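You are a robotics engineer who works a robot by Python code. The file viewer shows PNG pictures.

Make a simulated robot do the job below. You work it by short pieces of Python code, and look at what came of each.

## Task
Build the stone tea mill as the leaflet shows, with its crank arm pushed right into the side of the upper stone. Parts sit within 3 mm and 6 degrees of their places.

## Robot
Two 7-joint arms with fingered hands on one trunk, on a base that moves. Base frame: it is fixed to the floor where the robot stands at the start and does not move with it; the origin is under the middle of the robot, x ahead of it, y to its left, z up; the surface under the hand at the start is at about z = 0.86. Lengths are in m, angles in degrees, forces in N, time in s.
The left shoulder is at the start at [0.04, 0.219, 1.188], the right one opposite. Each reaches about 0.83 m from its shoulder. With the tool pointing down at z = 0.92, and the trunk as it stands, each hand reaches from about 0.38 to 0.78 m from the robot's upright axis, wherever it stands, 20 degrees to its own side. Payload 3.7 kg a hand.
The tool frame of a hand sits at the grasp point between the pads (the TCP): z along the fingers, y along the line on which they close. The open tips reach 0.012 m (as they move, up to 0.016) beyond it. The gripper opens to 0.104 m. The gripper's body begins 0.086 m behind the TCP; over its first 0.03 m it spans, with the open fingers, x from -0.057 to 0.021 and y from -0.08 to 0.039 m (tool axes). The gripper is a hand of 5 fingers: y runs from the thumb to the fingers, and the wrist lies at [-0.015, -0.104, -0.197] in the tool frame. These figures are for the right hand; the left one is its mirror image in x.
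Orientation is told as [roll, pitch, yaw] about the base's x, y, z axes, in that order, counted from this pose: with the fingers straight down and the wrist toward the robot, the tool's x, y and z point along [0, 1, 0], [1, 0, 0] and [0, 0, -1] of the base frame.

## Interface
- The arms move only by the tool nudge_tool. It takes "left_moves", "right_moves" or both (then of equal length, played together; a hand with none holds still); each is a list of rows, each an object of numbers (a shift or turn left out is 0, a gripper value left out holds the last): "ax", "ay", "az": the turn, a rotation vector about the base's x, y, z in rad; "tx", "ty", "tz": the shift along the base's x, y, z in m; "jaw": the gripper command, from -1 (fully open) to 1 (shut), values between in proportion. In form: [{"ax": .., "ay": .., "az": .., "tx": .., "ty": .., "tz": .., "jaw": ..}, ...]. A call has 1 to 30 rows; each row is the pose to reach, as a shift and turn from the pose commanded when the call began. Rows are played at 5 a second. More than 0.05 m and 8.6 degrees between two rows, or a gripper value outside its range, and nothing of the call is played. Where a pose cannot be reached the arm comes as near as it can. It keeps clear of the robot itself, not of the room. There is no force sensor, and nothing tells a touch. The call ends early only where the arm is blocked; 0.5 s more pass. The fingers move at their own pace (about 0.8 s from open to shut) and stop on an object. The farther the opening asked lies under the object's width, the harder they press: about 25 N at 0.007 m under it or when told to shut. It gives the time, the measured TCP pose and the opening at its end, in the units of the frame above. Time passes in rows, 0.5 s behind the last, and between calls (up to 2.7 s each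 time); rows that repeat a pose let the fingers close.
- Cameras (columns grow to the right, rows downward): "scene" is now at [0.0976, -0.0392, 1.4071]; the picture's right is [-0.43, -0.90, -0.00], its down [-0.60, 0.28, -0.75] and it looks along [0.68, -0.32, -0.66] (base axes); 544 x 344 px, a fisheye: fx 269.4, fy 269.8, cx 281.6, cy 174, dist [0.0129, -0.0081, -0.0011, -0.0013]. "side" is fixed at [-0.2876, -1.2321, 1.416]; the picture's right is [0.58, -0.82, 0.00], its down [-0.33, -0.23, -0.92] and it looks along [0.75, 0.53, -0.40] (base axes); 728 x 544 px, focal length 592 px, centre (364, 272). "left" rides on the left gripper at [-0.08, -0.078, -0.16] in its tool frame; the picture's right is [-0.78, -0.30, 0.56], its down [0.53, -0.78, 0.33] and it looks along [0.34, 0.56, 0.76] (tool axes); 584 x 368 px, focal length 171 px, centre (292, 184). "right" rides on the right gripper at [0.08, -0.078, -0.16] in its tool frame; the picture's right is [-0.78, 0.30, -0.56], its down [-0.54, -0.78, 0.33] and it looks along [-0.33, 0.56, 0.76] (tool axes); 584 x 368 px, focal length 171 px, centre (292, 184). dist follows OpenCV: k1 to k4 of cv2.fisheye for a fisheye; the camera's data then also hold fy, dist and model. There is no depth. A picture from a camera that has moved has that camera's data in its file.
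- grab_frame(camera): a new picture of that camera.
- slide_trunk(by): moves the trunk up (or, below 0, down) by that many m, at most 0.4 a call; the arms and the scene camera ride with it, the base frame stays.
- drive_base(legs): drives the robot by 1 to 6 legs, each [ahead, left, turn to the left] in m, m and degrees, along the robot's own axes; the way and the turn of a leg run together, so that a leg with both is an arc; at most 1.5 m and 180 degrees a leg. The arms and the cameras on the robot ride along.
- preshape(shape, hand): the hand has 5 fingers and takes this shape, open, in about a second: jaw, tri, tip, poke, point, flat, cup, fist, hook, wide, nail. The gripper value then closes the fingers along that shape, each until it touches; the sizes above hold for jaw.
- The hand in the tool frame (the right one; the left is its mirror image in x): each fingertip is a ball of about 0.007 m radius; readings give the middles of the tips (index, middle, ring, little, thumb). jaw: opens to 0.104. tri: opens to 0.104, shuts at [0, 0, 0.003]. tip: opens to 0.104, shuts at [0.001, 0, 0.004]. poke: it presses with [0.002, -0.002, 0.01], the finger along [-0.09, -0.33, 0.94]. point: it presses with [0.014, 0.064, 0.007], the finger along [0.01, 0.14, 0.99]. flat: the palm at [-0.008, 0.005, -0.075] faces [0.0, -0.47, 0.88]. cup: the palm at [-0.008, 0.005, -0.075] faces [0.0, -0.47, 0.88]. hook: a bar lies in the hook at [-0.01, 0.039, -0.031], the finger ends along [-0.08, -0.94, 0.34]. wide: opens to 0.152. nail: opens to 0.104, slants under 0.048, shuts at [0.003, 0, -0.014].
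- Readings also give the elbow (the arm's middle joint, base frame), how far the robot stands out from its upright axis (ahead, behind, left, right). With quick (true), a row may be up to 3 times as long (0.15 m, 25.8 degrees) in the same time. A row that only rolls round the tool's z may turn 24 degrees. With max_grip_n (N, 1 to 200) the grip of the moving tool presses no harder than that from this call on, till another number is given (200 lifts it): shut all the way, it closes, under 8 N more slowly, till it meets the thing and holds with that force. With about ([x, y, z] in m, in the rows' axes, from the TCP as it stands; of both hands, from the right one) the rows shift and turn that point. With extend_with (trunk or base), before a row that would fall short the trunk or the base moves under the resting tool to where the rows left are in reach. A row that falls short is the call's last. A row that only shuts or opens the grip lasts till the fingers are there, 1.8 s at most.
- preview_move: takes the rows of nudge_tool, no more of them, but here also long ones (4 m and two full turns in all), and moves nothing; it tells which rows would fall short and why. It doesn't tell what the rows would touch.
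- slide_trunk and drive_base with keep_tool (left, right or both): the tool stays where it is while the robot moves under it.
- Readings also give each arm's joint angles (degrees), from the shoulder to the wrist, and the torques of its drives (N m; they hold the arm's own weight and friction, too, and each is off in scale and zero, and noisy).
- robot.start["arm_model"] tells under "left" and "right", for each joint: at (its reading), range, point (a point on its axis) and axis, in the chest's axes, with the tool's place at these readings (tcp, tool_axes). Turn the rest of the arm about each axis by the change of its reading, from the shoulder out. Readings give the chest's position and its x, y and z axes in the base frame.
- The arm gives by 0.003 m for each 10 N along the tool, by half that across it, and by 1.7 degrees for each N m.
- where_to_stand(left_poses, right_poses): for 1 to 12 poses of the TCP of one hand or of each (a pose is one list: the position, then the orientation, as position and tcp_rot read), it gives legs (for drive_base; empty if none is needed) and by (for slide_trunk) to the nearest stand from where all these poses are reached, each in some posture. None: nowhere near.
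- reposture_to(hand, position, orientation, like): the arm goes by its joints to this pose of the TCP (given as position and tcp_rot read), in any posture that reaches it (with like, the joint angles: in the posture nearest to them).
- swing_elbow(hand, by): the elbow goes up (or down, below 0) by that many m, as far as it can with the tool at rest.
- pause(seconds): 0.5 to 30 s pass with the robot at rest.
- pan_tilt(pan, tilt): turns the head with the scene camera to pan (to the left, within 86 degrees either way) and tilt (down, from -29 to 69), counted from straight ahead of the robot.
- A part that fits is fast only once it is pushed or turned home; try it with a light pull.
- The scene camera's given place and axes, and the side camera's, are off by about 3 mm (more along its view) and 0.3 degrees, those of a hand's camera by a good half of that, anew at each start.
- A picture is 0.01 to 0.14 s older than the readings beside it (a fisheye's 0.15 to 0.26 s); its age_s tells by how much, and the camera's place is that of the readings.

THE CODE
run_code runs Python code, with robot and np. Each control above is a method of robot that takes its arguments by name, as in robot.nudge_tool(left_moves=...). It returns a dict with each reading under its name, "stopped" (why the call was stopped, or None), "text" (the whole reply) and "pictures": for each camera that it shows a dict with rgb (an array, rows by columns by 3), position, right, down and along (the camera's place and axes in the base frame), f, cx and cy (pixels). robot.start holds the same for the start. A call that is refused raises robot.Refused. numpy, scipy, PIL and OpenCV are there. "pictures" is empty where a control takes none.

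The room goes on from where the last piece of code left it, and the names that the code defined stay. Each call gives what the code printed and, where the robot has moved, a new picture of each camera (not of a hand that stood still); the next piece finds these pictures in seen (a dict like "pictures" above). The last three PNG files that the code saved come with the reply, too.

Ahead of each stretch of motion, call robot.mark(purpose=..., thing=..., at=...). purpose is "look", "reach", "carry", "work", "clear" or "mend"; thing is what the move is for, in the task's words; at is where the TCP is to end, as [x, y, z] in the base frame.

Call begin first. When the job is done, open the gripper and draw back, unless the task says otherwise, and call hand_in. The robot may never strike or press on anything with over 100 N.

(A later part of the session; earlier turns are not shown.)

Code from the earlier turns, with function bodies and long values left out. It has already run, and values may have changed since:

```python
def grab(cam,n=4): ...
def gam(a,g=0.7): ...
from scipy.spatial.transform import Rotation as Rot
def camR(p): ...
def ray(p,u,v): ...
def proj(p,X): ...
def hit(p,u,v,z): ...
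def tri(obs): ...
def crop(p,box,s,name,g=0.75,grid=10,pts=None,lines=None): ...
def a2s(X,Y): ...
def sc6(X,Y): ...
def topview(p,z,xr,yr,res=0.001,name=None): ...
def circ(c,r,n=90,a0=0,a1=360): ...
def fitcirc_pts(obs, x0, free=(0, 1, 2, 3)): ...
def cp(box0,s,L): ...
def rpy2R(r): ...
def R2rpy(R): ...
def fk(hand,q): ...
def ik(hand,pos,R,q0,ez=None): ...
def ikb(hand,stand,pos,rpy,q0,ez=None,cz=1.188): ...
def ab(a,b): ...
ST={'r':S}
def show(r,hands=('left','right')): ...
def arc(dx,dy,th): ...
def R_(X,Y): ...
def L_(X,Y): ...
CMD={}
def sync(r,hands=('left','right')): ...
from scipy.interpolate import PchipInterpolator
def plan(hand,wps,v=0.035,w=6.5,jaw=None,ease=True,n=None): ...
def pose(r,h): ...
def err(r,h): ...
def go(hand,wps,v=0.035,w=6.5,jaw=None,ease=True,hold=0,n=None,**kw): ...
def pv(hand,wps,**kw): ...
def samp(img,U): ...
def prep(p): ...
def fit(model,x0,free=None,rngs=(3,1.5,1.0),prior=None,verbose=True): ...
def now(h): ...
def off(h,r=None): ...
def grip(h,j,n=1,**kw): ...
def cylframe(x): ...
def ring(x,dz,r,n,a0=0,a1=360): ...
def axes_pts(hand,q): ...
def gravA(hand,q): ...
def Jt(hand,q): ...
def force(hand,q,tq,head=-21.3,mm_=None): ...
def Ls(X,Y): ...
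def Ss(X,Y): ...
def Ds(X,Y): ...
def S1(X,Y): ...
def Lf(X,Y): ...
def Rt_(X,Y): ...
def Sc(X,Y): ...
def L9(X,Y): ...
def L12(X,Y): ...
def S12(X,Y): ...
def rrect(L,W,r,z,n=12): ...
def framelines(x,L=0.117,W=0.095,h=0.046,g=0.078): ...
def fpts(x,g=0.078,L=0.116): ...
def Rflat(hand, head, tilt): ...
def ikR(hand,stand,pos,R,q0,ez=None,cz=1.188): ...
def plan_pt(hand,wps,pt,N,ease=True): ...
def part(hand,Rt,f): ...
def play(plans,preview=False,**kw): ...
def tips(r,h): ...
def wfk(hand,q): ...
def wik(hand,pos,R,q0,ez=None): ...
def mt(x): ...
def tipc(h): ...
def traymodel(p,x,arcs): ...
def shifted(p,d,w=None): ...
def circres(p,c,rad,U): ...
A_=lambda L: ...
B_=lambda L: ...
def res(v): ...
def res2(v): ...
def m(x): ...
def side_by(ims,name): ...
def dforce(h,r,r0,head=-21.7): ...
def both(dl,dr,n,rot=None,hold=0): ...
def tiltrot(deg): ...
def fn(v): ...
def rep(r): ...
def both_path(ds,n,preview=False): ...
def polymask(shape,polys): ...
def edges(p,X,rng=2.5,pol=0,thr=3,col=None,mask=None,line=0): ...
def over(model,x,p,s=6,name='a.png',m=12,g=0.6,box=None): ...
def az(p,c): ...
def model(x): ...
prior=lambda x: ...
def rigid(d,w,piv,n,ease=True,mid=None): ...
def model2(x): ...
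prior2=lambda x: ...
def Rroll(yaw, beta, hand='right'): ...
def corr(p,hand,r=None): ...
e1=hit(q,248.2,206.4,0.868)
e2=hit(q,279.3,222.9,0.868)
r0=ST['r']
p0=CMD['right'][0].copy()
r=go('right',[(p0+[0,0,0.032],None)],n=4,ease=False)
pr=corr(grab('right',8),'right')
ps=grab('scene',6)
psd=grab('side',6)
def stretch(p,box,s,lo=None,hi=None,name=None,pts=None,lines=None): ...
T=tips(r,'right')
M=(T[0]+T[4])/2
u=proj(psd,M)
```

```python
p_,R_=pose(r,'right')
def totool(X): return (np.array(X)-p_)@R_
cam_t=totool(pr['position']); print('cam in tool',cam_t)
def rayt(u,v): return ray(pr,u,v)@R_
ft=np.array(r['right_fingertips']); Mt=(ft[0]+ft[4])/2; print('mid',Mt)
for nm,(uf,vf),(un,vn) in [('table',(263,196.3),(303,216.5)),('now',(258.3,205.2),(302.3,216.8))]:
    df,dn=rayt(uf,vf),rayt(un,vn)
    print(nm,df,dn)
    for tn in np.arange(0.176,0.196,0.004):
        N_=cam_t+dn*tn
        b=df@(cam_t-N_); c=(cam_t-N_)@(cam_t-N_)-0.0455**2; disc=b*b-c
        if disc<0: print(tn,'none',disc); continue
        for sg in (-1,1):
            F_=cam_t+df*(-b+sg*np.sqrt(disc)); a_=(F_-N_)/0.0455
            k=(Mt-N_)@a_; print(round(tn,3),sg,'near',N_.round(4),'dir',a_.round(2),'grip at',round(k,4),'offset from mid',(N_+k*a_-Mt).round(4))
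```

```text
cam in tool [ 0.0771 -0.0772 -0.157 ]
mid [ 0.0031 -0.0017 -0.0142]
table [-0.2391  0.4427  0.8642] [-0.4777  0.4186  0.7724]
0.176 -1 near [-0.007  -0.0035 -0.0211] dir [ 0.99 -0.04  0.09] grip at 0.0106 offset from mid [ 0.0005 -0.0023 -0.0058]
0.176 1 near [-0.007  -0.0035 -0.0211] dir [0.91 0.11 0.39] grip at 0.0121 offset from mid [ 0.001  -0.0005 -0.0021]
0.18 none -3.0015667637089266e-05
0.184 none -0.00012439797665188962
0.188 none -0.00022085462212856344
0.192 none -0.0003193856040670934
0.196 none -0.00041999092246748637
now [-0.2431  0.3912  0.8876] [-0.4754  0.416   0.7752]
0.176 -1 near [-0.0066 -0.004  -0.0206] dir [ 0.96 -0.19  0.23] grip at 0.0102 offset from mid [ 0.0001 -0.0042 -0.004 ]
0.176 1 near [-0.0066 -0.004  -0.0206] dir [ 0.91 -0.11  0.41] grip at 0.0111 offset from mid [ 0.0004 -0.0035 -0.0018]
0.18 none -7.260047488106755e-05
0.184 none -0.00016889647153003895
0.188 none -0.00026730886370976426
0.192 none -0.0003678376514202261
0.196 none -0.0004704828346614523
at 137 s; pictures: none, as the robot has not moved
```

```python
def plan_rpy(hand,wps,pt,N,rpy0=None,ease=True,jaw=None):
    """tool point pt through wps [(pos,rpy,weight)], angles interpolated as roll/pitch/yaw"""
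    p0,Rc=CMD[hand]; a0=np.array(R2rpy(Rc) if rpy0 is None else rpy0,float)
    P=[np.r_[p0+Rc@pt,a0]]; s=[0]
    for pos,a,wt in wps:
        P.append(np.r_[pos,P[-1][3:] if a is None else a]); s.append(s[-1]+wt)
    f=PchipInterpolator(s,np.array(P,float)); sp=np.ones(N)
    if ease and N>=5: sp[0]=0.45; sp[1]=0.85; sp[-1]=0.35; sp[-2]=0.7
    X=f(np.cumsum(sp)/sp.sum()*s[-1]); rows=[]; wl=np.zeros(3); Rl=Rc; dl=np.zeros(3); ms=ma=0
    for x in X:
        Rr=rpy2R(x[3:]); w=Rot.from_matrix(Rr@Rc.T).as_rotvec(); n=np.linalg.norm(w)
        if n>1e-6:
            w2=w*(n-2*np.pi)/n
            if np.linalg.norm(w2-wl)<np.linalg.norm(w-wl): w=w2
        d=x[:3]-Rr@pt-p0
        ms=max(ms,np.linalg.norm(d-dl)); ma=max(ma,np.degrees(Rot.from_matrix(Rr@Rl.T).magnitude())); wl=w; Rl=Rr; dl=d
        row=dict(tx=float(d[0]),ty=float(d[1]),tz=float(d[2]),ax=float(w[0]),ay=float(w[1]),az=float(w[2]))
        if jaw is not None: row['jaw']=float(jaw)
        rows.append(row)
    print(hand,'N',N,'max step',round(ms,3),round(ma,1))
    return rows,(p0+d,Rr)
def ikpath(hand,rows,every=1,r=None):
    r=r or ST['r']; st=r['robot x, y, heading']; q=np.array(r[hand+'_joint angles']); p0,Rc=CMD[hand]
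    for i,w in enumerate(rows):
        p=p0+[w['tx'],w['ty'],w['tz']]; Rr=Rot.from_rotvec([w['ax'],w['ay'],w['az']]).as_matrix()@Rc
        q,e,el=ikR(hand,st,p,Rr,q,None,r['chest position'][2])
        cam=p+Rr@np.array([0.08 if hand=='right' else -0.08,-0.078,-0.16])
        if i%every==0 or i==len(rows)-1: print(i,p.round(3),np.round(R2rpy(Rr)),q,e,'el',el,'cam',cam.round(3))
print(robot.start['arm_model']['right'])
GP=np.array([0.0031,-0.0025,-0.0135])
pl1=plan_rpy('right',[([0.405,-0.805,0.985],[5,0,-118],5),([0.47,-0.66,1.085],[-10,0,-65],8),([0.56,-0.42,1.11],[-28,0,0],9)],GP,22)
ikpath('right',pl1[0],2)
play({'right':pl1},preview=True)
```

```text
{'at': [-17.32, 71.05, 58.29, 116.32, 81.21, -97.0, 9.88], 'range': [[-66.0, 170.0], [-23.0, 147.0], [-147.0, 147.0], [2.0, 144.0], [-164.0, 164.0], [-115.0, 115.0], [-172.0, 172.0]], 'point': [[0.0388, -0.1479, 0.001], [0.0388, -0.2164, 0.0011], [0.0297, -0.3064, -0.0282], [0.0231, -0.5221, -0.0843], [0.0941, -0.5253, -0.0201], [0.2349, -0.4908, 0.1165], [0.268, -0.4909, 0.0726]], 'axis': [[0.0, -1.0, 0.0023], [-0.955, 0.0007, 0.2967], [-0.0964, -0.9465, -0.3079], [-0.6648, -0.169, 0.7276], [0.7067, 0.1733, 0.686], [0.1376, -0.9847, 0.1069], [0.6026, -0.0024, -0.798]], 'slides': [False, False, False, False, False, False, False], 'tcp': [0.3395, -0.4764, -0.0807], 'tool_axes': [[-0.0007, 1.0, -0.0036], [1.0, 0.0007, 0.001], [0.001, -0.0036, -1.0]]}
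right N 22 max step 0.034 9.2
0 [ 0.397 -0.825  0.892] [  10.    0. -123.] [ 80.  69. -99.  77.  52. -80. 123.] 0.0 el [ 0.149 -0.627  1.175] cam [ 0.484 -0.789  1.063]
2 [ 0.399 -0.82   0.93 ] [   8.    0. -122.] [ 84.  70. -97.  79.  53. -86. 118.] 0.0 el [ 0.143 -0.628  1.186] cam [ 0.488 -0.784  1.099]
4 [ 0.402 -0.808  0.966] [   5.    0. -119.] [ 88.  71. -95.  82.  54. -91. 112.] 0.0 el [ 0.14  -0.628  1.195] cam [ 0.496 -0.771  1.133]
6 [ 0.409 -0.788  0.999] [   2.    0. -111.] [ 92.  72. -94.  86.  54. -96. 104.] 0.0 el [ 0.138 -0.628  1.203] cam [ 0.506 -0.742  1.162]
8 [ 0.426 -0.751  1.032] [ -2.   0. -97.] [ 96.  72. -93.  93.  55. -98.  93.] 0.0 el [ 0.138 -0.628  1.212] cam [ 0.52  -0.683  1.189]
10 [ 0.448 -0.705  1.058] [ -6.   0. -79.] [ 99.  70. -92. 100.  57. -99.  81.] 0.0 el [ 0.145 -0.627  1.221] cam [ 0.529 -0.61   1.208]
12 [ 0.469 -0.658  1.074] [-11.   0. -63.] [102.  67. -91. 106.  58. -99.  72.] 0.0 el [ 0.159 -0.626  1.228] cam [ 0.53  -0.54   1.216]
14 [ 0.49  -0.61   1.083] [-15.   0. -48.] [103.  63. -91. 111.  59. -98.  64.] 0.0 el [ 0.179 -0.623  1.236] cam [ 0.525 -0.472  1.218]
16 [ 0.512 -0.555  1.091] [-19.   0. -32.] [104.  58. -91. 116.  60. -97.  58.] 0.0 el [ 0.208 -0.617  1.245] cam [ 0.515 -0.405  1.216]
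18 [ 0.536 -0.496  1.097] [-23.   0. -17.] [105.  51. -91. 119.  60. -95.  52.] 0.0 el [ 0.242 -0.604  1.255] cam [ 0.5   -0.342  1.212]
20 [ 0.558 -0.441  1.099] [-27.   0.  -3.] [105.  44. -91. 121.  60. -92.  47.] 0.0 el [ 0.275 -0.588  1.263] cam [ 0.487 -0.293  1.205]
21 [ 0.562 -0.429  1.1  ] [-28.   0.  -0.] [105.  43. -91. 121.  59. -91.  46.] 0.0 el [ 0.282 -0.584  1.264] cam [ 0.485 -0.283  1.203]
every row is in reach
right fingertips at the last pose, as now bent (base frame): [[0.57, -0.42, 1.109], [0.559, -0.412, 1.152], [0.556, -0.423, 1.165], [0.555, -0.43, 1.176], [0.55, -0.419, 1.112]]
at 137 s; pictures: scene, side
```

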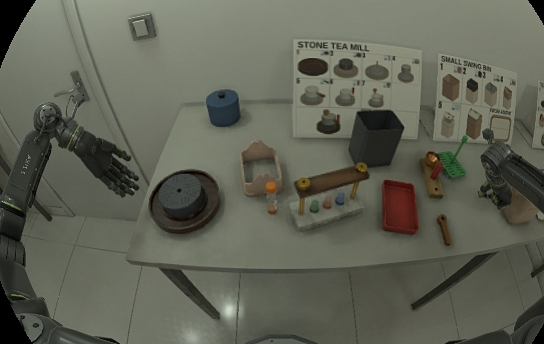

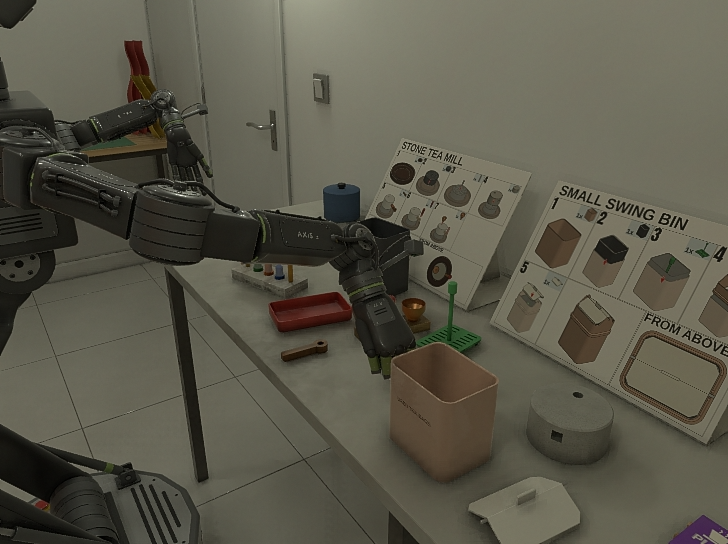

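```python
H=np.array([0.7157,-0.0417,0.916])
pl1=plan_rpy('right',[([0.405,-0.805,0.985],[5,0,-118],5),([0.47,-0.66,1.085],[-10,0,-68],8),([0.56,-0.42,1.11],[-28,0,-8],9),([0.635,-0.24,1.095],[-42,0,32],7)],GP,30)
ikpath('right',pl1[0],3)
play({'right':pl1},preview=True)
sv=CMD['right']; CMD['right']=pl1[1]
pl2=plan_rpy('right',[([0.70,-0.085,1.035],[-60,0,70],6),(H+[0,0,0.065],[-66,0,80],4)],GP,12)
rr=dict(ST['r']); rr['right_joint angles']=[100,20,-95,110,40,-80,40]
ikpath('right',pl2[0],2,rr); CMD['right']=sv
```

```text
right N 30 max step 0.031 8.1
0 [ 0.397 -0.825  0.891] [  10.    0. -123.] [ 80.  69. -99.  77.  52. -80. 123.] 0.0 el [ 0.149 -0.627  1.175] cam [ 0.484 -0.789  1.062]
3 [ 0.4   -0.815  0.945] [   7.    0. -121.] [ 86.  71. -96.  81.  54. -88. 115.] 0.0 el [ 0.141 -0.628  1.19 ] cam [ 0.491 -0.779  1.114]
6 [ 0.407 -0.793  0.993] [   3.    0. -113.] [ 92.  71. -94.  85.  55. -95. 106.] 0.0 el [ 0.139 -0.628  1.203] cam [ 0.504 -0.75   1.157]
9 [ 0.431 -0.74   1.039] [ -3.   0. -94.] [ 98.  71. -93.  95.  56. -99.  91.] 0.0 el [ 0.141 -0.628  1.216] cam [ 0.524 -0.668  1.195]
12 [ 0.462 -0.673  1.07 ] [ -9.   0. -71.] [ 102.   67.  -92.  104.   58. -101.   77.] 0.0 el [ 0.158 -0.626  1.228] cam [ 0.535 -0.565  1.215]
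15 [ 0.491 -0.602  1.084] [-15.   0. -50.] [ 103.   61.  -92.  111.   60. -101.   68.] 0.0 el [ 0.19  -0.621  1.239] cam [ 0.533 -0.466  1.217]
18 [ 0.524 -0.519  1.095] [-21.   0. -29.] [ 105.   52.  -92.  117.   61. -100.   61.] 0.0 el [ 0.239 -0.606  1.255] cam [ 0.521 -0.365  1.214]
21 [ 0.559 -0.435  1.099] [-28.   0.  -9.] [106.  40. -92. 119.  60. -97.  54.] 0.0 el [ 0.293 -0.576  1.27 ] cam [ 0.505 -0.279  1.204]
24 [ 0.594 -0.355  1.098] [-34.   0.   9.] [106.  29. -93. 118.  56. -91.  47.] 0.0 el [ 0.342 -0.537  1.279] cam [ 0.493 -0.214  1.187]
27 [ 0.63  -0.276  1.091] [-40.   0.  26.] [106.  18. -96. 114.  51. -84.  39.] 0.0 el [ 0.382 -0.492  1.281] cam [ 0.488 -0.163  1.162]
29 [ 0.643 -0.248  1.087] [-42.   0.  32.] [105.  14. -96. 112.  48. -81.  36.] 0.0 el [ 0.394 -0.476  1.279] cam [ 0.489 -0.148  1.152]
every row is in reach
right fingertips at the last pose, as now bent (base frame): [[0.643, -0.234, 1.094], [0.625, -0.225, 1.134], [0.626, -0.233, 1.149], [0.627, -0.237, 1.161], [0.626, -0.244, 1.096]]
right N 12 max step 0.034 7.9
0 [ 0.65  -0.233  1.084] [-44.   0.  36.] [102.  13. -95. 111.  45. -80.  33.] 0.0 el [ 0.401 -0.47   1.265] cam [ 0.489 -0.142  1.144]
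2 [ 0.676 -0.175  1.069] [-50.   0.  50.] [100.   7. -98. 107.  37. -71.  27.] 0.0 el [ 0.419 -0.441  1.254] cam [ 0.493 -0.122  1.111]
4 [ 0.699 -0.123  1.051] [-56.  -0.  62.] [  97.    2. -102.  102.   29.  -61.   22.] 0.0 el [ 0.431 -0.417  1.237] cam [ 0.506 -0.108  1.075]
6 [ 0.714 -0.086  1.03 ] [-60.   0.  70.] [  94.   -2. -104.   97.   20.  -52.   20.] 0.0 el [ 0.439 -0.399  1.216] cam [ 0.519 -0.099  1.04 ]
8 [ 0.724 -0.059  1.006] [-64.   0.  76.] [  89.   -4. -106.   92.   12.  -46.   20.] 0.0 el [ 0.443 -0.386  1.191] cam [ 0.532 -0.092  1.006]
10 [ 0.729 -0.044  0.983] [-66.   0.  80.] [  85.   -6. -108.   88.    5.  -42.   20.] 0.0 el [ 0.443 -0.378  1.167] cam [ 0.539 -0.088  0.976]
11 [ 0.73  -0.042  0.978] [-66.   0.  80.] [  84.   -6. -108.   88.    4.  -42.   20.] 0.0 el [ 0.443 -0.376  1.162] cam [ 0.54  -0.087  0.97 ]
at 137 s; pictures: scene, side
```

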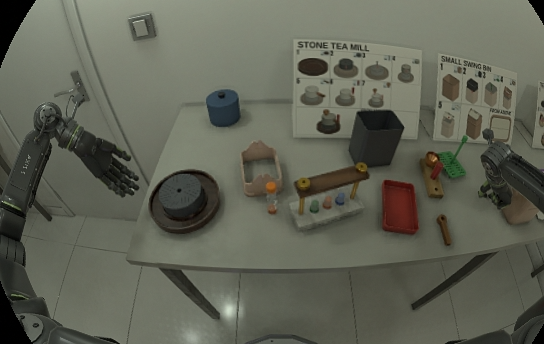

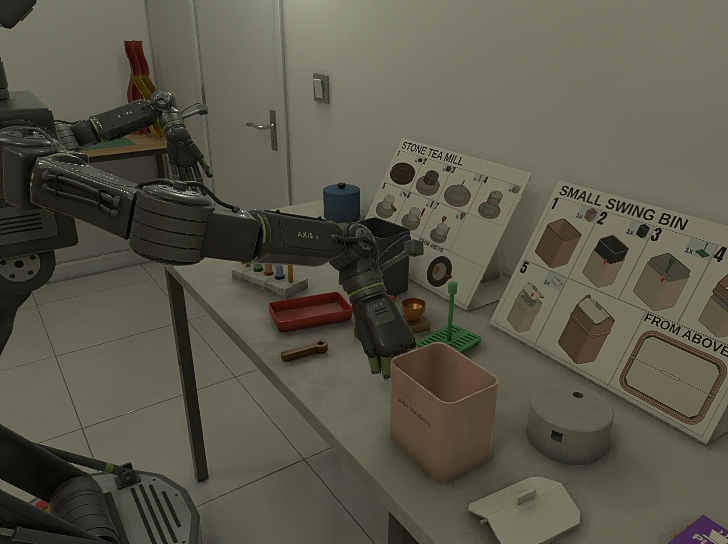

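```python
print(tips(ST['r'],'left'))
robot.mark(purpose="carry",thing="steel pin",at=[0.73,-0.042,0.98])
r=play({'right':pl1})
print(np.array(r['right_fingertips'])[[0,4]])
pr=corr(grab('right',3),'right')
crop(pr,(240,160,350,260),8,'a.png',pts=list(tips(r,'right')[[0,4]]))
```

```text
[[0.7663 0.0612 0.9465]
 [0.7461 0.0653 0.9352]
 [0.725  0.0748 0.9445]
 [0.7056 0.0881 0.9663]
 [0.7979 0.0662 0.9903]]
right err [-1.8 -0.5  2.1] [ 0.22  0.02 -0.1 ]
t 144.3 stopped None base [0.177, -0.0949, -21.4] chest [0.18, -0.0954, 1.1931]
right [0.6413, -0.2488, 1.0891] [-41.8, -0.1, 31.9] gap 0.0037 q [106.1, 14.2, -95.5, 112.5, 49.7, -81.4, 36.8] el [0.394, -0.4811, 1.2794] tq [14.02, 3.53, 6.56, -1.23, -0.97, 0.0, 0.15]
[[ 0.0038  0.0084 -0.0128]
 [ 0.0024 -0.0117 -0.0157]]
at 144 s; pictures: scene, right, side, a.png
```

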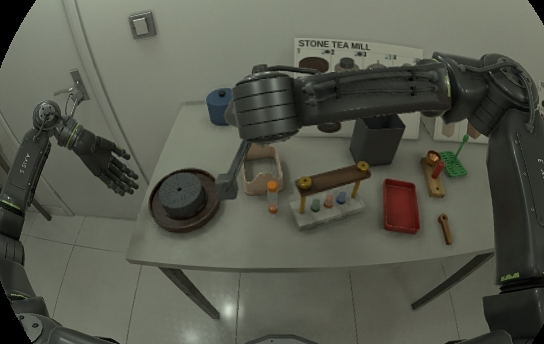

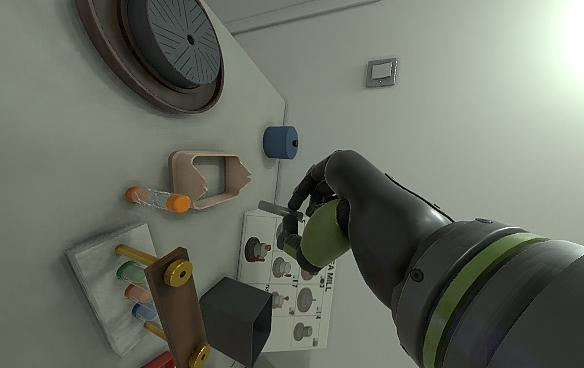

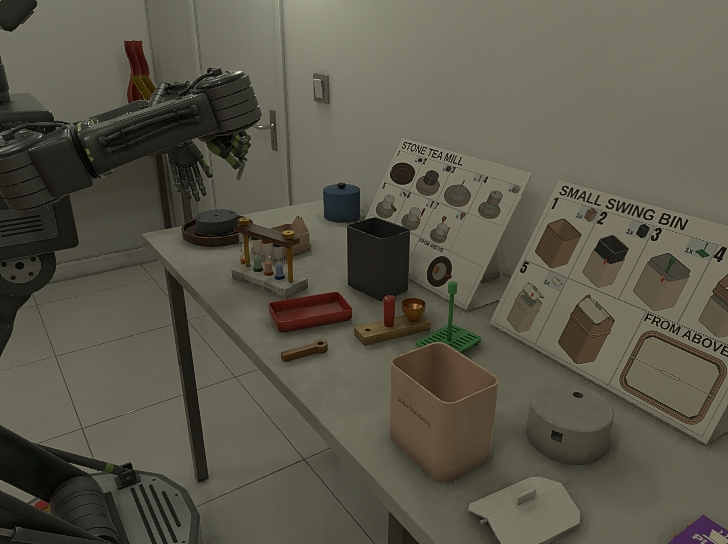

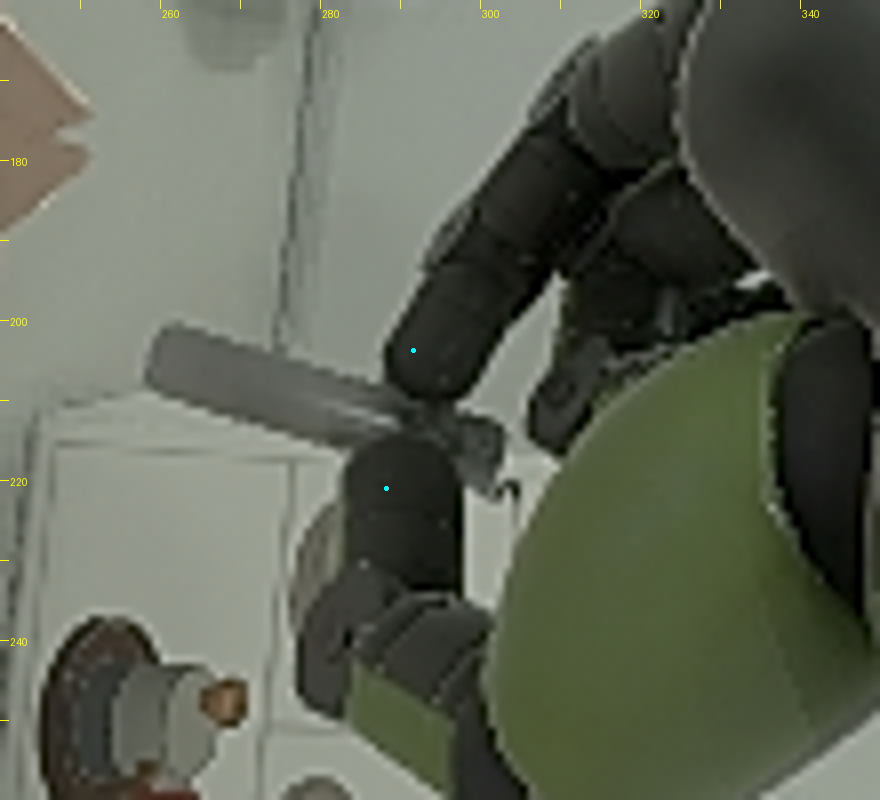

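```python
psd=grab('side',6); pl_=grab('left',6); pr=corr(grab('right',6),'right')
p_,R_=pose(r,'right')
d0=np.array([0.91,-0.11,0.41]); d0/=np.linalg.norm(d0); N0=np.array([-0.0066,-0.004,-0.0206])
ends=[p_+R_@N0,p_+R_@(N0+0.0455*d0)]
u=proj(psd,np.mean(ends,0)); stretch(psd,(int(u[0]-25),int(u[1]-25),int(u[0]+25),int(u[1]+25)),16,name='a.png',pts=ends)
u=proj(pl_,np.mean(ends,0)); print(u); stretch(pl_,(int(u[0]-30),int(u[1]-30),int(u[0]+30),int(u[1]+30)),14,name='b.png',pts=ends)
crop(pl_,(0,0,584,368),2,'c.png')
```

```text
[373.2141 297.0584]
at 144 s; pictures: a.png, b.png, c.png
```

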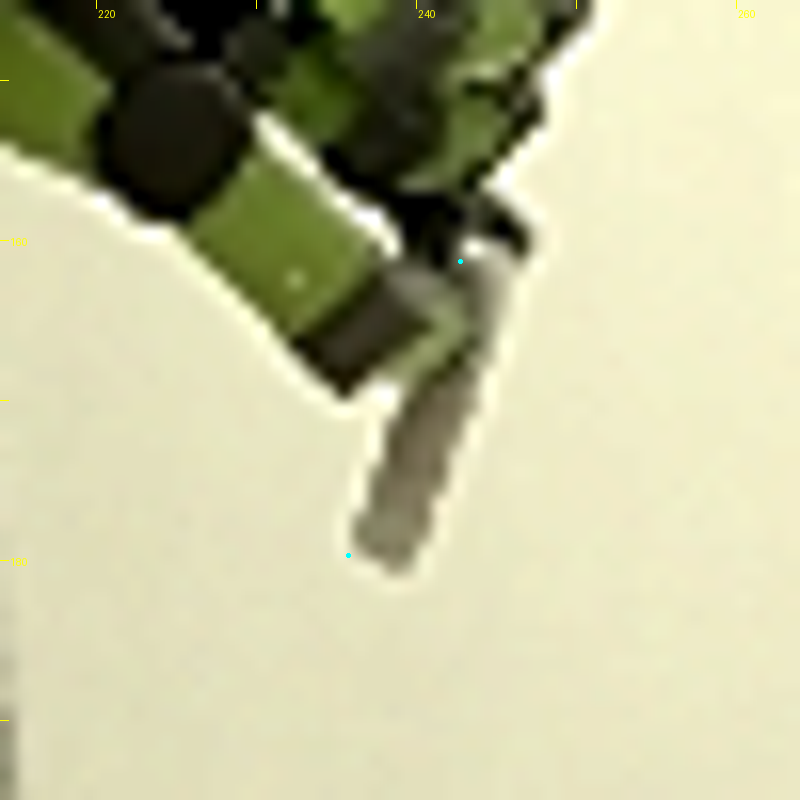

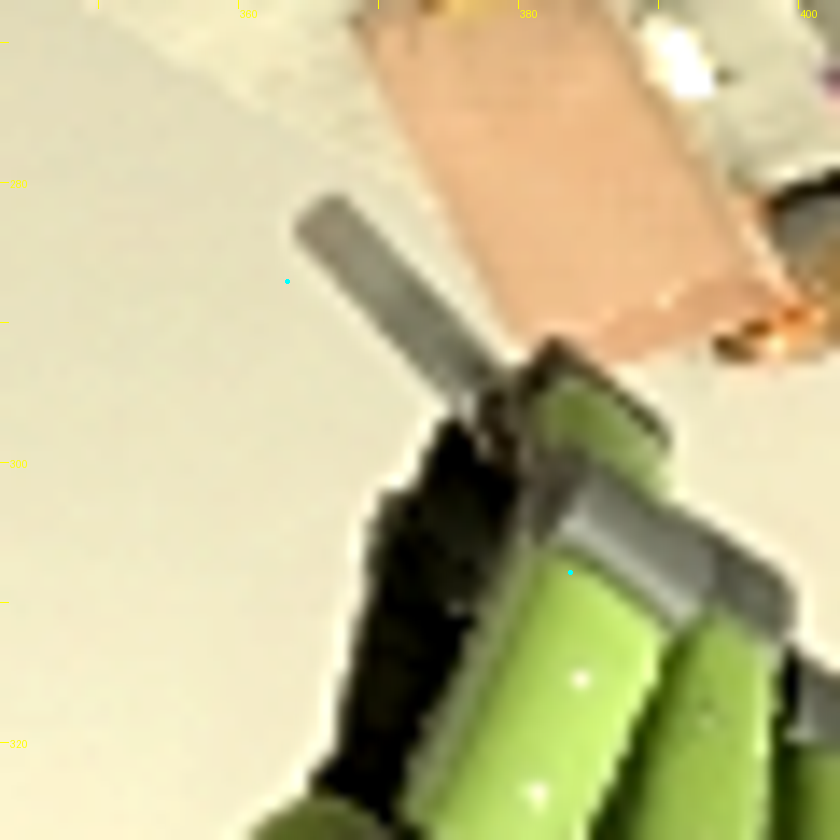

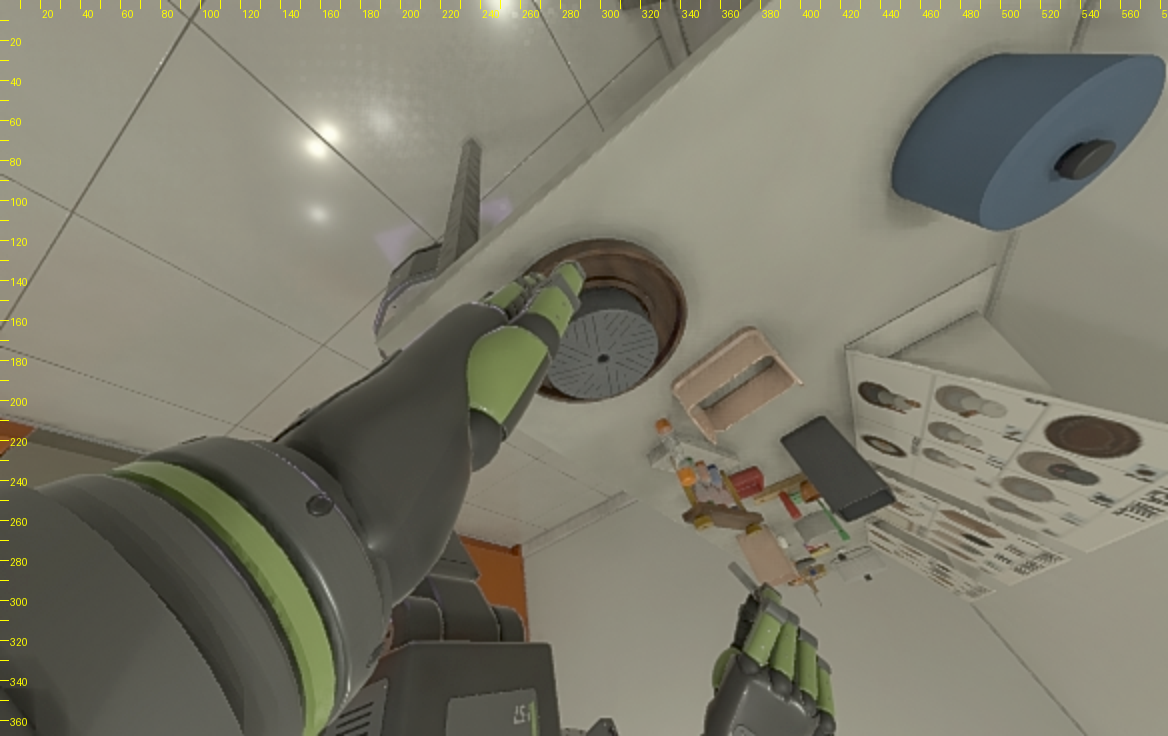

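```python
def axis_from(obs):
    Ns=[]
    for p,a,b in obs:
        n=np.cross(ray(p,*a),ray(p,*b)); Ns.append(n/np.linalg.norm(n))
    U,S,Vt=np.linalg.svd(np.array(Ns)); d=Vt[-1]
    if d[2]>0: d=-d
    return d,np.degrees(np.array(Ns)@d).round(1),S
d,res,S=axis_from([(psd,(238,180),(244,161.5)),(pl_,(365.7,282),(377.3,294.7)),(pr,(259.3,204.5),(302,216.6))])
print(d,res,S,'tool',d@R_)
dt=d@R_
X,e=tri([(psd,238,180),(pl_,365.7,282),(pr,259.3,204.5)]); print(X,e,(X-p_)@R_)
```

```text
[-0.2512  0.2716 -0.929 ] [ 0.1  0.1 -0. ] [1.4005 1.0192 0.0027] tool [ 0.89   -0.0714  0.4503]
[ 0.6277 -0.2329  1.0646] [ 1.35  0.35  0.81  2.01 -1.14 -0.65] [ 0.0318 -0.0032  0.0045]
at 144 s; pictures: none, as the robot has not moved
```

```python
def align(R0,dtool,target=(0,0,-1)):
    a=R0@dtool; a/=np.linalg.norm(a); t=np.array(target,float); w=np.cross(a,t); s=np.linalg.norm(w)
    return Rot.from_rotvec(w/max(s,1e-12)*np.arctan2(s,a@t)).as_matrix()@R0
Rins=align(Rroll(80,63.2),dt); ains=R2rpy(Rins); print(ains)
PE=np.array([0.033,-0.004,0.004])
pl2=plan_rpy('right',[([0.70,-0.085,1.0],[ains[0]+6,ains[1]*0.8,70],6),(H+[0,0,0.02],ains,4.5)],PE,12)
ikpath('right',pl2[0],2)
ok=play({'right':pl2},preview=True)
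if ok:
    r=play({'right':pl2}); print(np.array(r['right_fingertips'])[[0,4]])
```

```text
[-63.1613  -4.0939  79.9986]
right N 12 max step 0.036 8.1
0 [ 0.651 -0.232  1.084] [-43.  -0.  36.] [105.  13. -97. 111.  47. -78.  35.] 0.0 el [ 0.398 -0.468  1.275] cam [ 0.489 -0.142  1.145]
2 [ 0.681 -0.171  1.068] [-49.  -2.  51.] [ 103.    7. -100.  106.   38.  -67.   29.] 0.0 el [ 0.416 -0.441  1.26 ] cam [ 0.496 -0.122  1.111]
4 [ 0.703 -0.118  1.048] [-54.  -3.  63.] [  99.    2. -103.  101.   29.  -56.   25.] 0.0 el [ 0.429 -0.419  1.24 ] cam [ 0.51  -0.109  1.074]
6 [ 0.716 -0.082  1.025] [-58.  -3.  71.] [  94.   -1. -105.   97.   20.  -48.   24.] 0.0 el [ 0.437 -0.404  1.213] cam [ 0.522 -0.1    1.038]
8 [ 0.724 -0.057  0.999] [-61.  -4.  77.] [  89.   -3. -106.   92.   11.  -43.   24.] 0.0 el [ 0.441 -0.392  1.184] cam [ 0.532 -0.093  1.001]
10 [ 0.727 -0.043  0.973] [-63.  -4.  80.] [  84.   -4. -107.   88.    3.  -40.   25.] 0.0 el [ 0.441 -0.385  1.156] cam [ 0.537 -0.088  0.969]
11 [ 0.727 -0.042  0.967] [-63.  -4.  80.] [  83.   -5. -107.   88.    2.  -40.   25.] 0.0 el [ 0.44  -0.383  1.151] cam [ 0.537 -0.088  0.963]
every row is in reach
right fingertips at the last pose, as now bent (base frame): [[0.715, -0.032, 0.971], [0.683, -0.04, 1.0], [0.683, -0.044, 1.017], [0.682, -0.046, 1.03], [0.71, -0.051, 0.971]]
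right err [-0.8 -3.6 -0.9] [-0.01  0.47 -0.07]
t 147.1 stopped None base [0.177, -0.0949, -21.4] chest [0.1806, -0.0953, 1.1951]
right [0.7264, -0.0455, 0.9666] [-62.7, -4.0, 79.9] gap 0.0036 q [73.5, -2.3, -97.2, 88.8, 4.6, -41.1, 8.7] el [0.4291, -0.3953, 1.1022] tq [13.51, -1.0, 6.9, 1.79, -0.85, 0.41, 0.19]
[[ 0.0039  0.0068 -0.0138]
 [ 0.0016 -0.0123 -0.0153]]
at 147 s; pictures: scene, right, side
```

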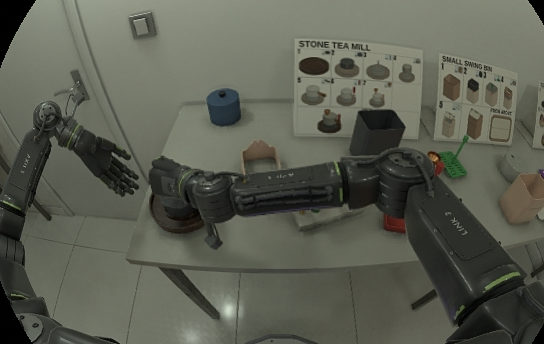

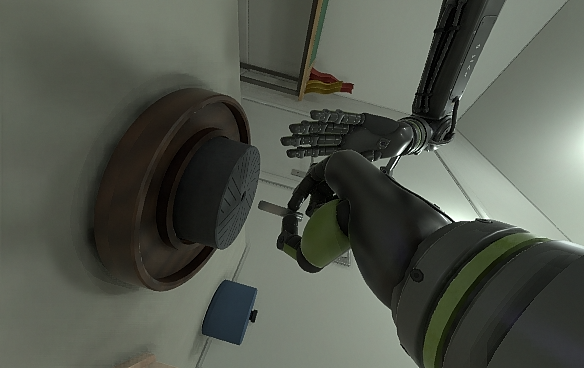

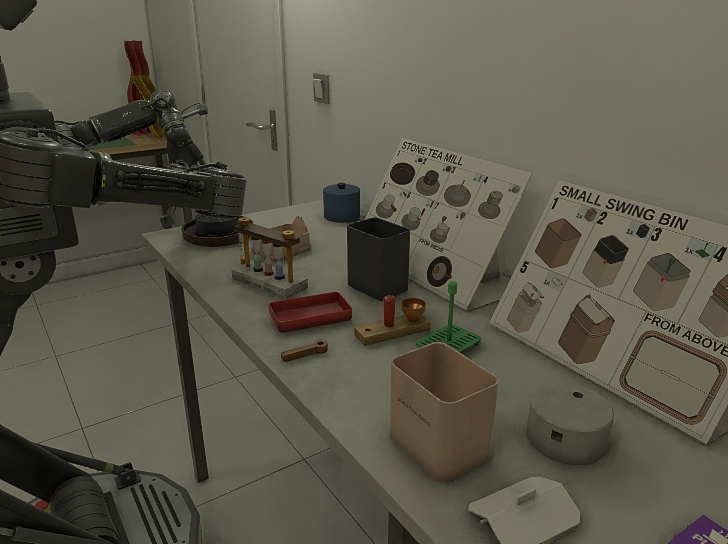

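```python
pl_=grab('left',6); pr=corr(grab('right',6),'right')
p_,R_=pose(r,'right'); Eb=p_+R_@PE
stretch(pr,(210,140,310,250),9,10,130,name='a.png',pts=[Eb,H])
stretch(pl_,(270,150,350,230),11,20,150,name='b.png',pts=[Eb,H])
print(pl_['position'],pr['position'])
```

```text
[0.8555 0.1374 1.148 ] [ 0.5402 -0.0896  0.9657]
at 147 s; pictures: a.png, b.png
```

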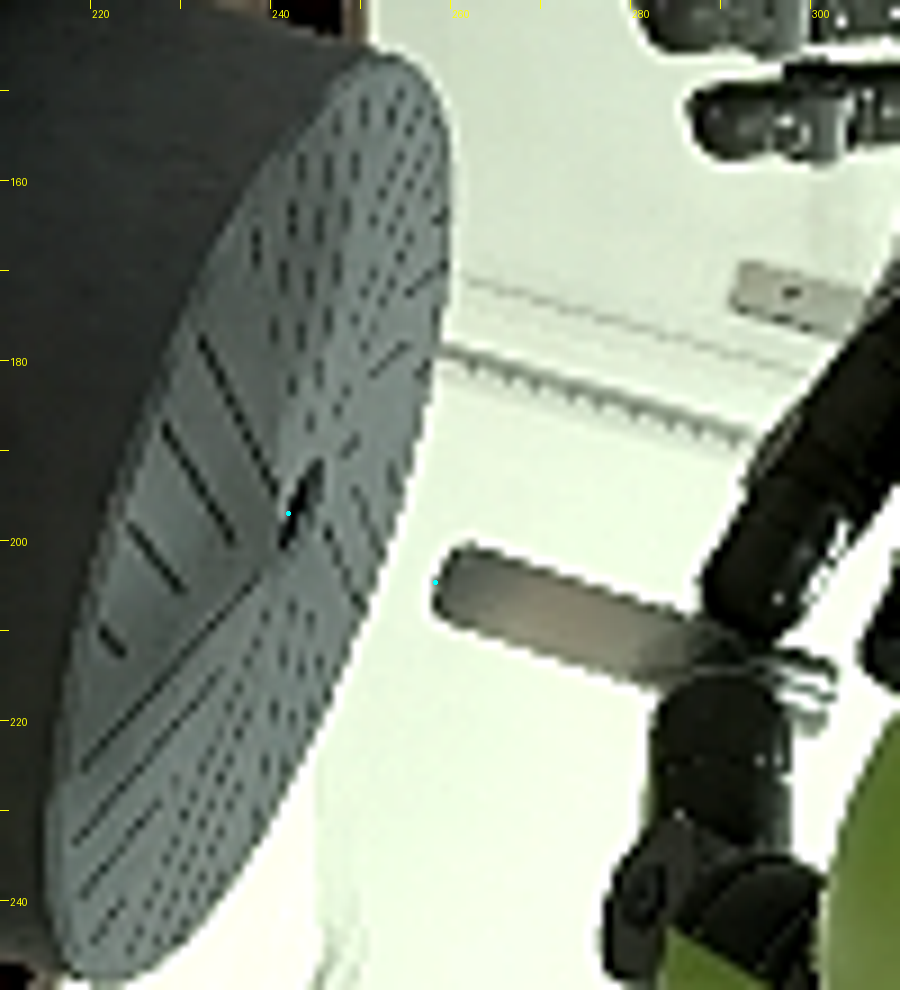

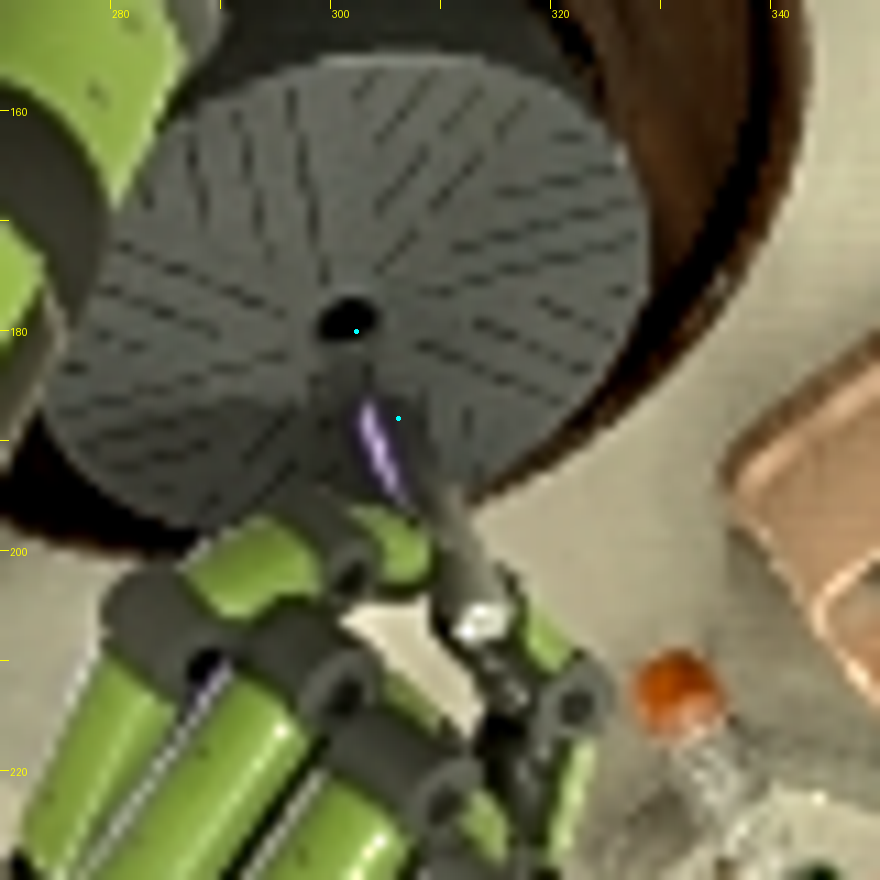

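```python
stretch(pl_,(292,170,326,214),22,35,100,name='b.png')
Hh,e=tri([(pl_,301.6,179.0),(pr,243.5,196.0)]); print(Hh,e)
# remove the left camera's small offset so both agree at the hole
def agree(p,X,u,v):
    d=ray(p,u,v); o=np.array(p['position']); return shifted(p,(X-o)-d*((X-o)@d))
plc=agree(pl_,Hh,301.6,179.0); prc=agree(pr,Hh,243.5,196.0)
Tp,e=tri([(plc,313.7,206.5),(prc,301.7,216.6)]); print('top',Tp-Hh,e)
for uv in [(305.5,187.5),(306,188),(305,187)]:
    Bp,e=tri([(plc,*uv),(prc,259.3,204.7)]); print('bot',Bp-Hh,e,np.linalg.norm(Tp-Bp))
```

```text
[ 0.7176 -0.0394  0.9163] [ 0.49  0.15 -0.05 -0.29]
top [-0.0005 -0.0048  0.0656] [-0.07 -0.05  0.03  0.05]
bot [-0.0021 -0.0049  0.0194] [ 0.17  0.07 -0.03 -0.1 ] 0.04621745988236094
bot [-0.0025 -0.0053  0.0196] [-0.28 -0.12  0.04  0.17] 0.04599665478302667
bot [-0.0016 -0.0046  0.0192] [ 0.63  0.25 -0.1  -0.38] 0.04644688833029452
at 147 s; pictures: b.png
```

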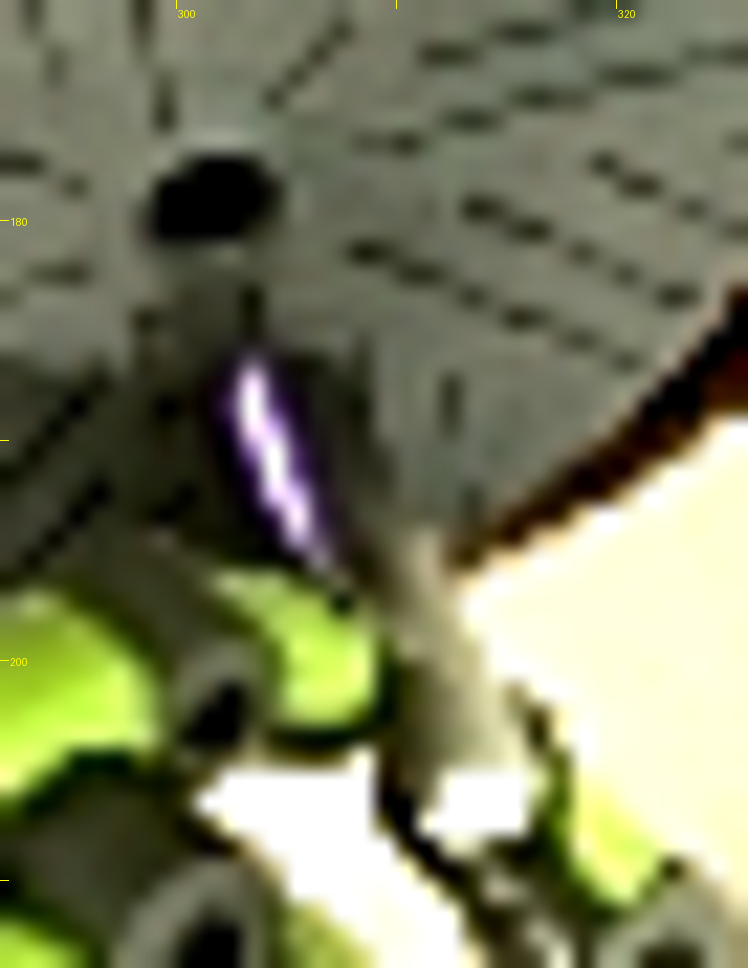

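```python
g=robot.grab_frame(camera='right'); print([k for k in g if 'right' in k], g.get('right_position'), CMD['right'][0])
robot.mark(purpose="carry",thing="steel pin",at=list(CMD['right'][0]+[0.002,0.004,-0.04]))
p0=CMD['right'][0].copy(); r_before=r
r=go('right',[(p0+[0.0016,0.0035,-0.0155],None)],n=4,ease=False)
pl_=grab('left',6); pr=corr(grab('right',6),'right')
stretch(pr,(230,175,310,235),12,10,130,name='a.png')
stretch(pl_,(288,166,322,210),22,30,110,name='b.png')
```

```text
[] None [ 0.7272 -0.0419  0.9675]
rows 4 err mm/deg [-0.6  0.   0.2] [-0.01  0.47 -0.07]
t 148.3 stopped None base [0.177, -0.0949, -21.4] chest [0.1812, -0.0944, 1.1941]
right [0.7282, -0.0384, 0.9522] [-62.7, -4.0, 79.9] gap 0.0036 q [66.5, -3.0, -92.1, 86.2, 3.4, -40.2, 0.7] el [0.4177, -0.3869, 1.0676] tq [13.26, -1.99, 6.34, 2.72, -0.8, 0.6, 0.2]
at 148 s; pictures: scene, right, side, a.png, b.png
```

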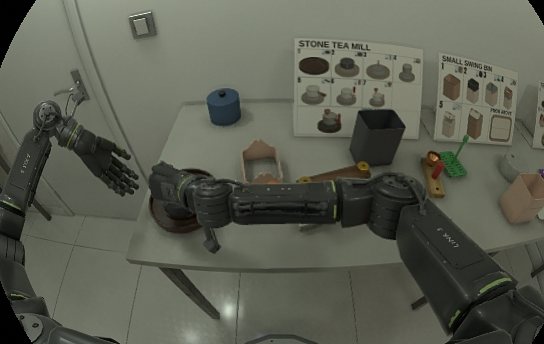

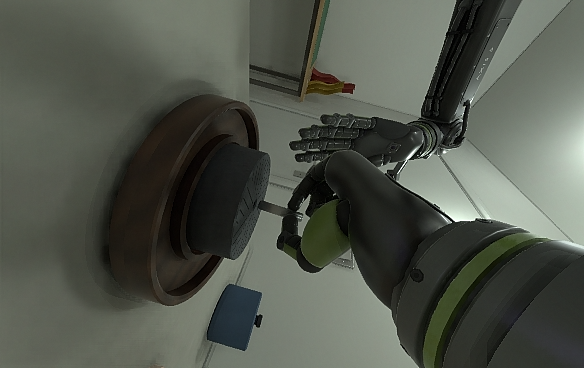

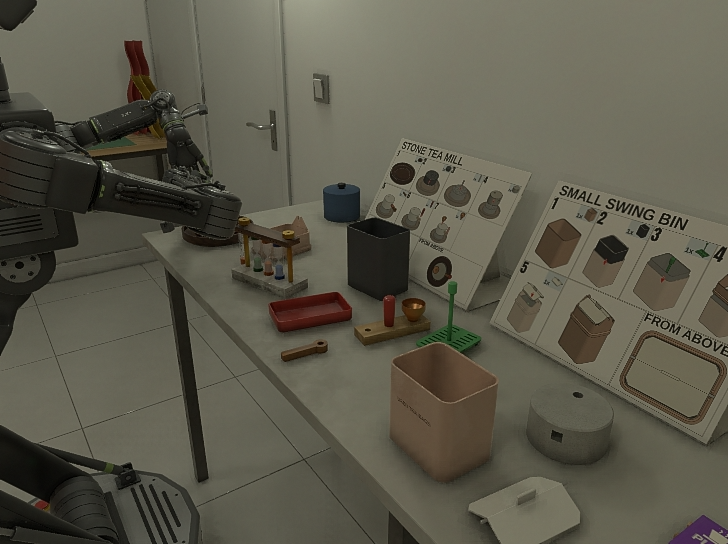

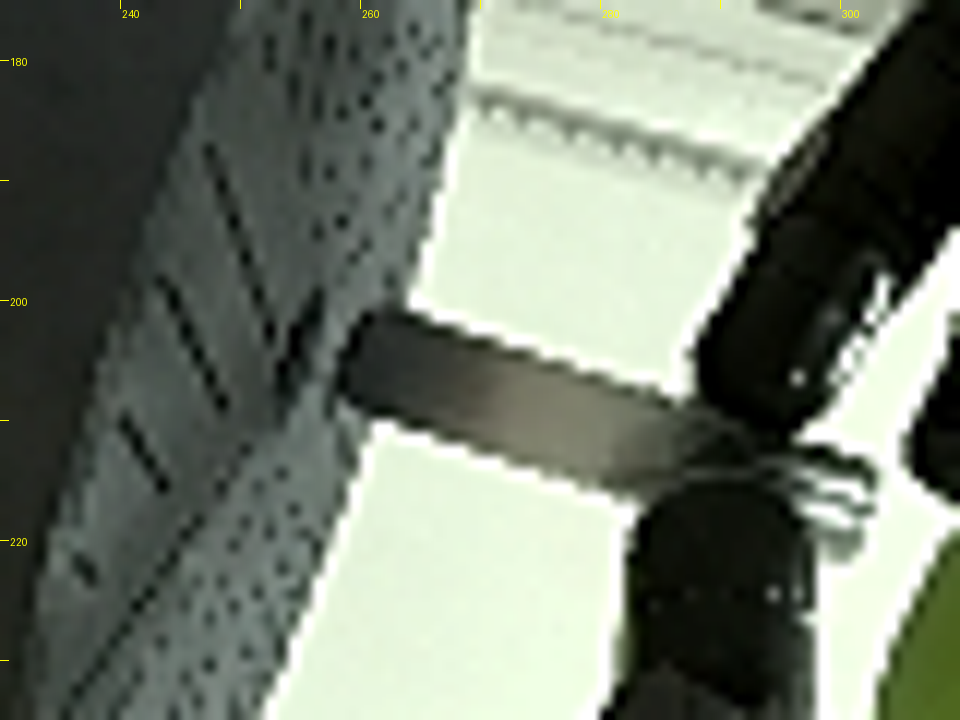

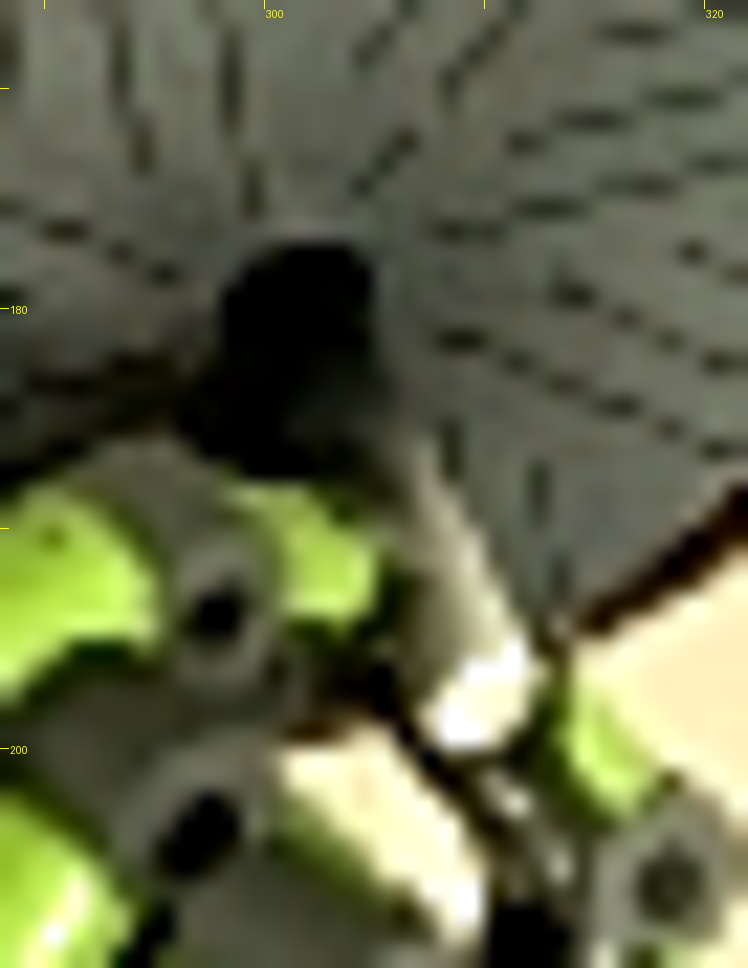

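```python
stretch(pl_,(288,166,322,210),22,10,80,name='b.png')
Hh,e=tri([(pl_,301.6,179.3),(pr,255.0,203.6)]); print(Hh,e)
plc=agree(pl_,Hh,301.6,179.3); prc=agree(pr,Hh,255.0,203.6)
Tp,e=tri([(plc,309.7,197.3),(prc,301.7,216.6)]); print('top',Tp-Hh,e)
for uv in [(302.2,181),(302.6,181),(302,181.5)]:
    Bp,e=tri([(plc,*uv),(prc,259.3,204.7)]); print('bot',Bp-Hh,e,np.linalg.norm(Tp-Bp))
```

```text
[ 0.7167 -0.0406  0.916 ] [ 0.61  0.23 -0.07 -0.35]
top [0.0035 0.001  0.0503] [ 0.05  0.04 -0.02 -0.04]
bot [-0.0002  0.      0.0046] [-0.06 -0.02  0.01  0.03] 0.04581653444539781
bot [ 0.0002 -0.      0.0047] [-0.32 -0.13  0.04  0.19] 0.045762136530755594
bot [-0.0012 -0.0002  0.0048] [-0.06 -0.02  0.01  0.03] 0.04574398799357244
at 148 s; pictures: b.png
```

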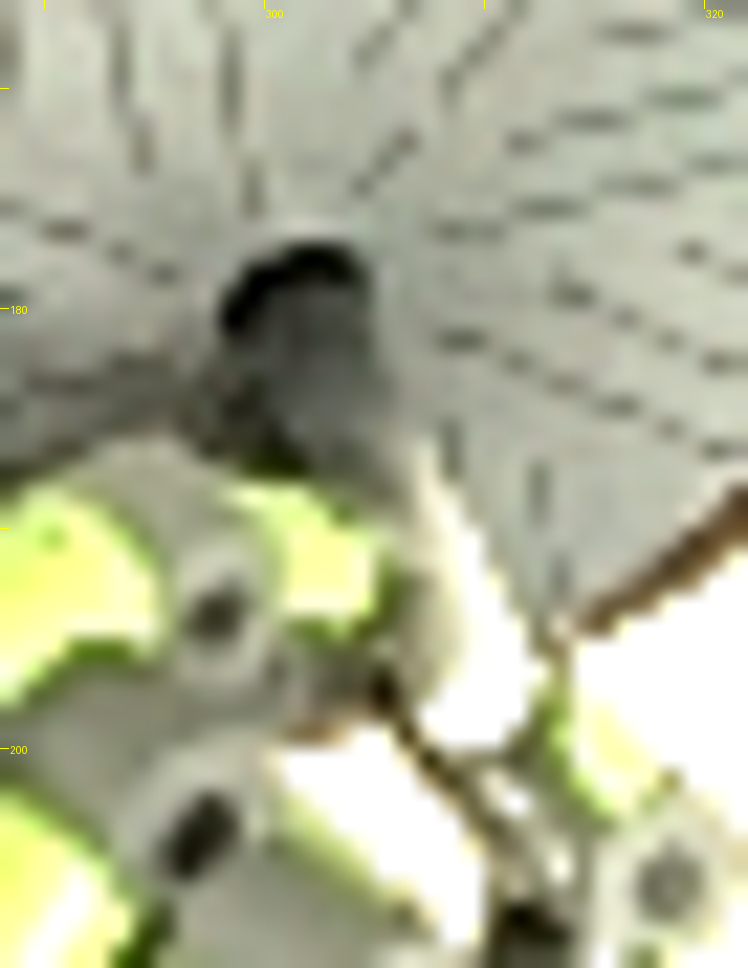

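```python
r_free=r
Ec=CMD['right'][0]+CMD['right'][1]@PE
Rn=Rot.from_rotvec([np.radians(0.5),np.radians(-2.3),0]).as_matrix()@CMD['right'][1]
pl=plan_pt('right',[(Ec+[0,0,-0.0145],Rn,1)],PE,7,ease=False)
r=play({'right':pl}); print(np.array(r['right_fingertips'])[[0,4]], dforce('right',r,r_free))
pl_=grab('left',4); pr=corr(grab('right',4),'right')
stretch(pr,(230,175,310,235),12,10,130,name='a.png')
stretch(pl_,(288,166,322,210),22,10,110,name='b.png')
```

```text
right max step 0.002 0.3
right err [-1.  -1.6 -0.1] [-0.06  0.16  0.04]
t 149.9 stopped None base [0.177, -0.0949, -21.4] chest [0.1811, -0.0945, 1.1941]
right [0.7265, -0.0403, 0.9378] [-65.2, -4.9, 80.2] gap 0.0037 q [62.4, -2.6, -91.7, 85.6, -4.0, -38.7, 2.1] el [0.4055, -0.388, 1.0506] tq [13.18, -2.53, 6.48, 3.15, -0.76, 0.52, 0.12]
[[ 0.0039  0.0068 -0.0138]
 [ 0.0016 -0.0123 -0.0153]] (array([-0.2, -0.1, -0.2]), array([-0.  , -0.17,  0.19,  0.1 ,  0.07, -0.03, -0.09]))
at 150 s; pictures: scene, right, side, a.png, b.png
```

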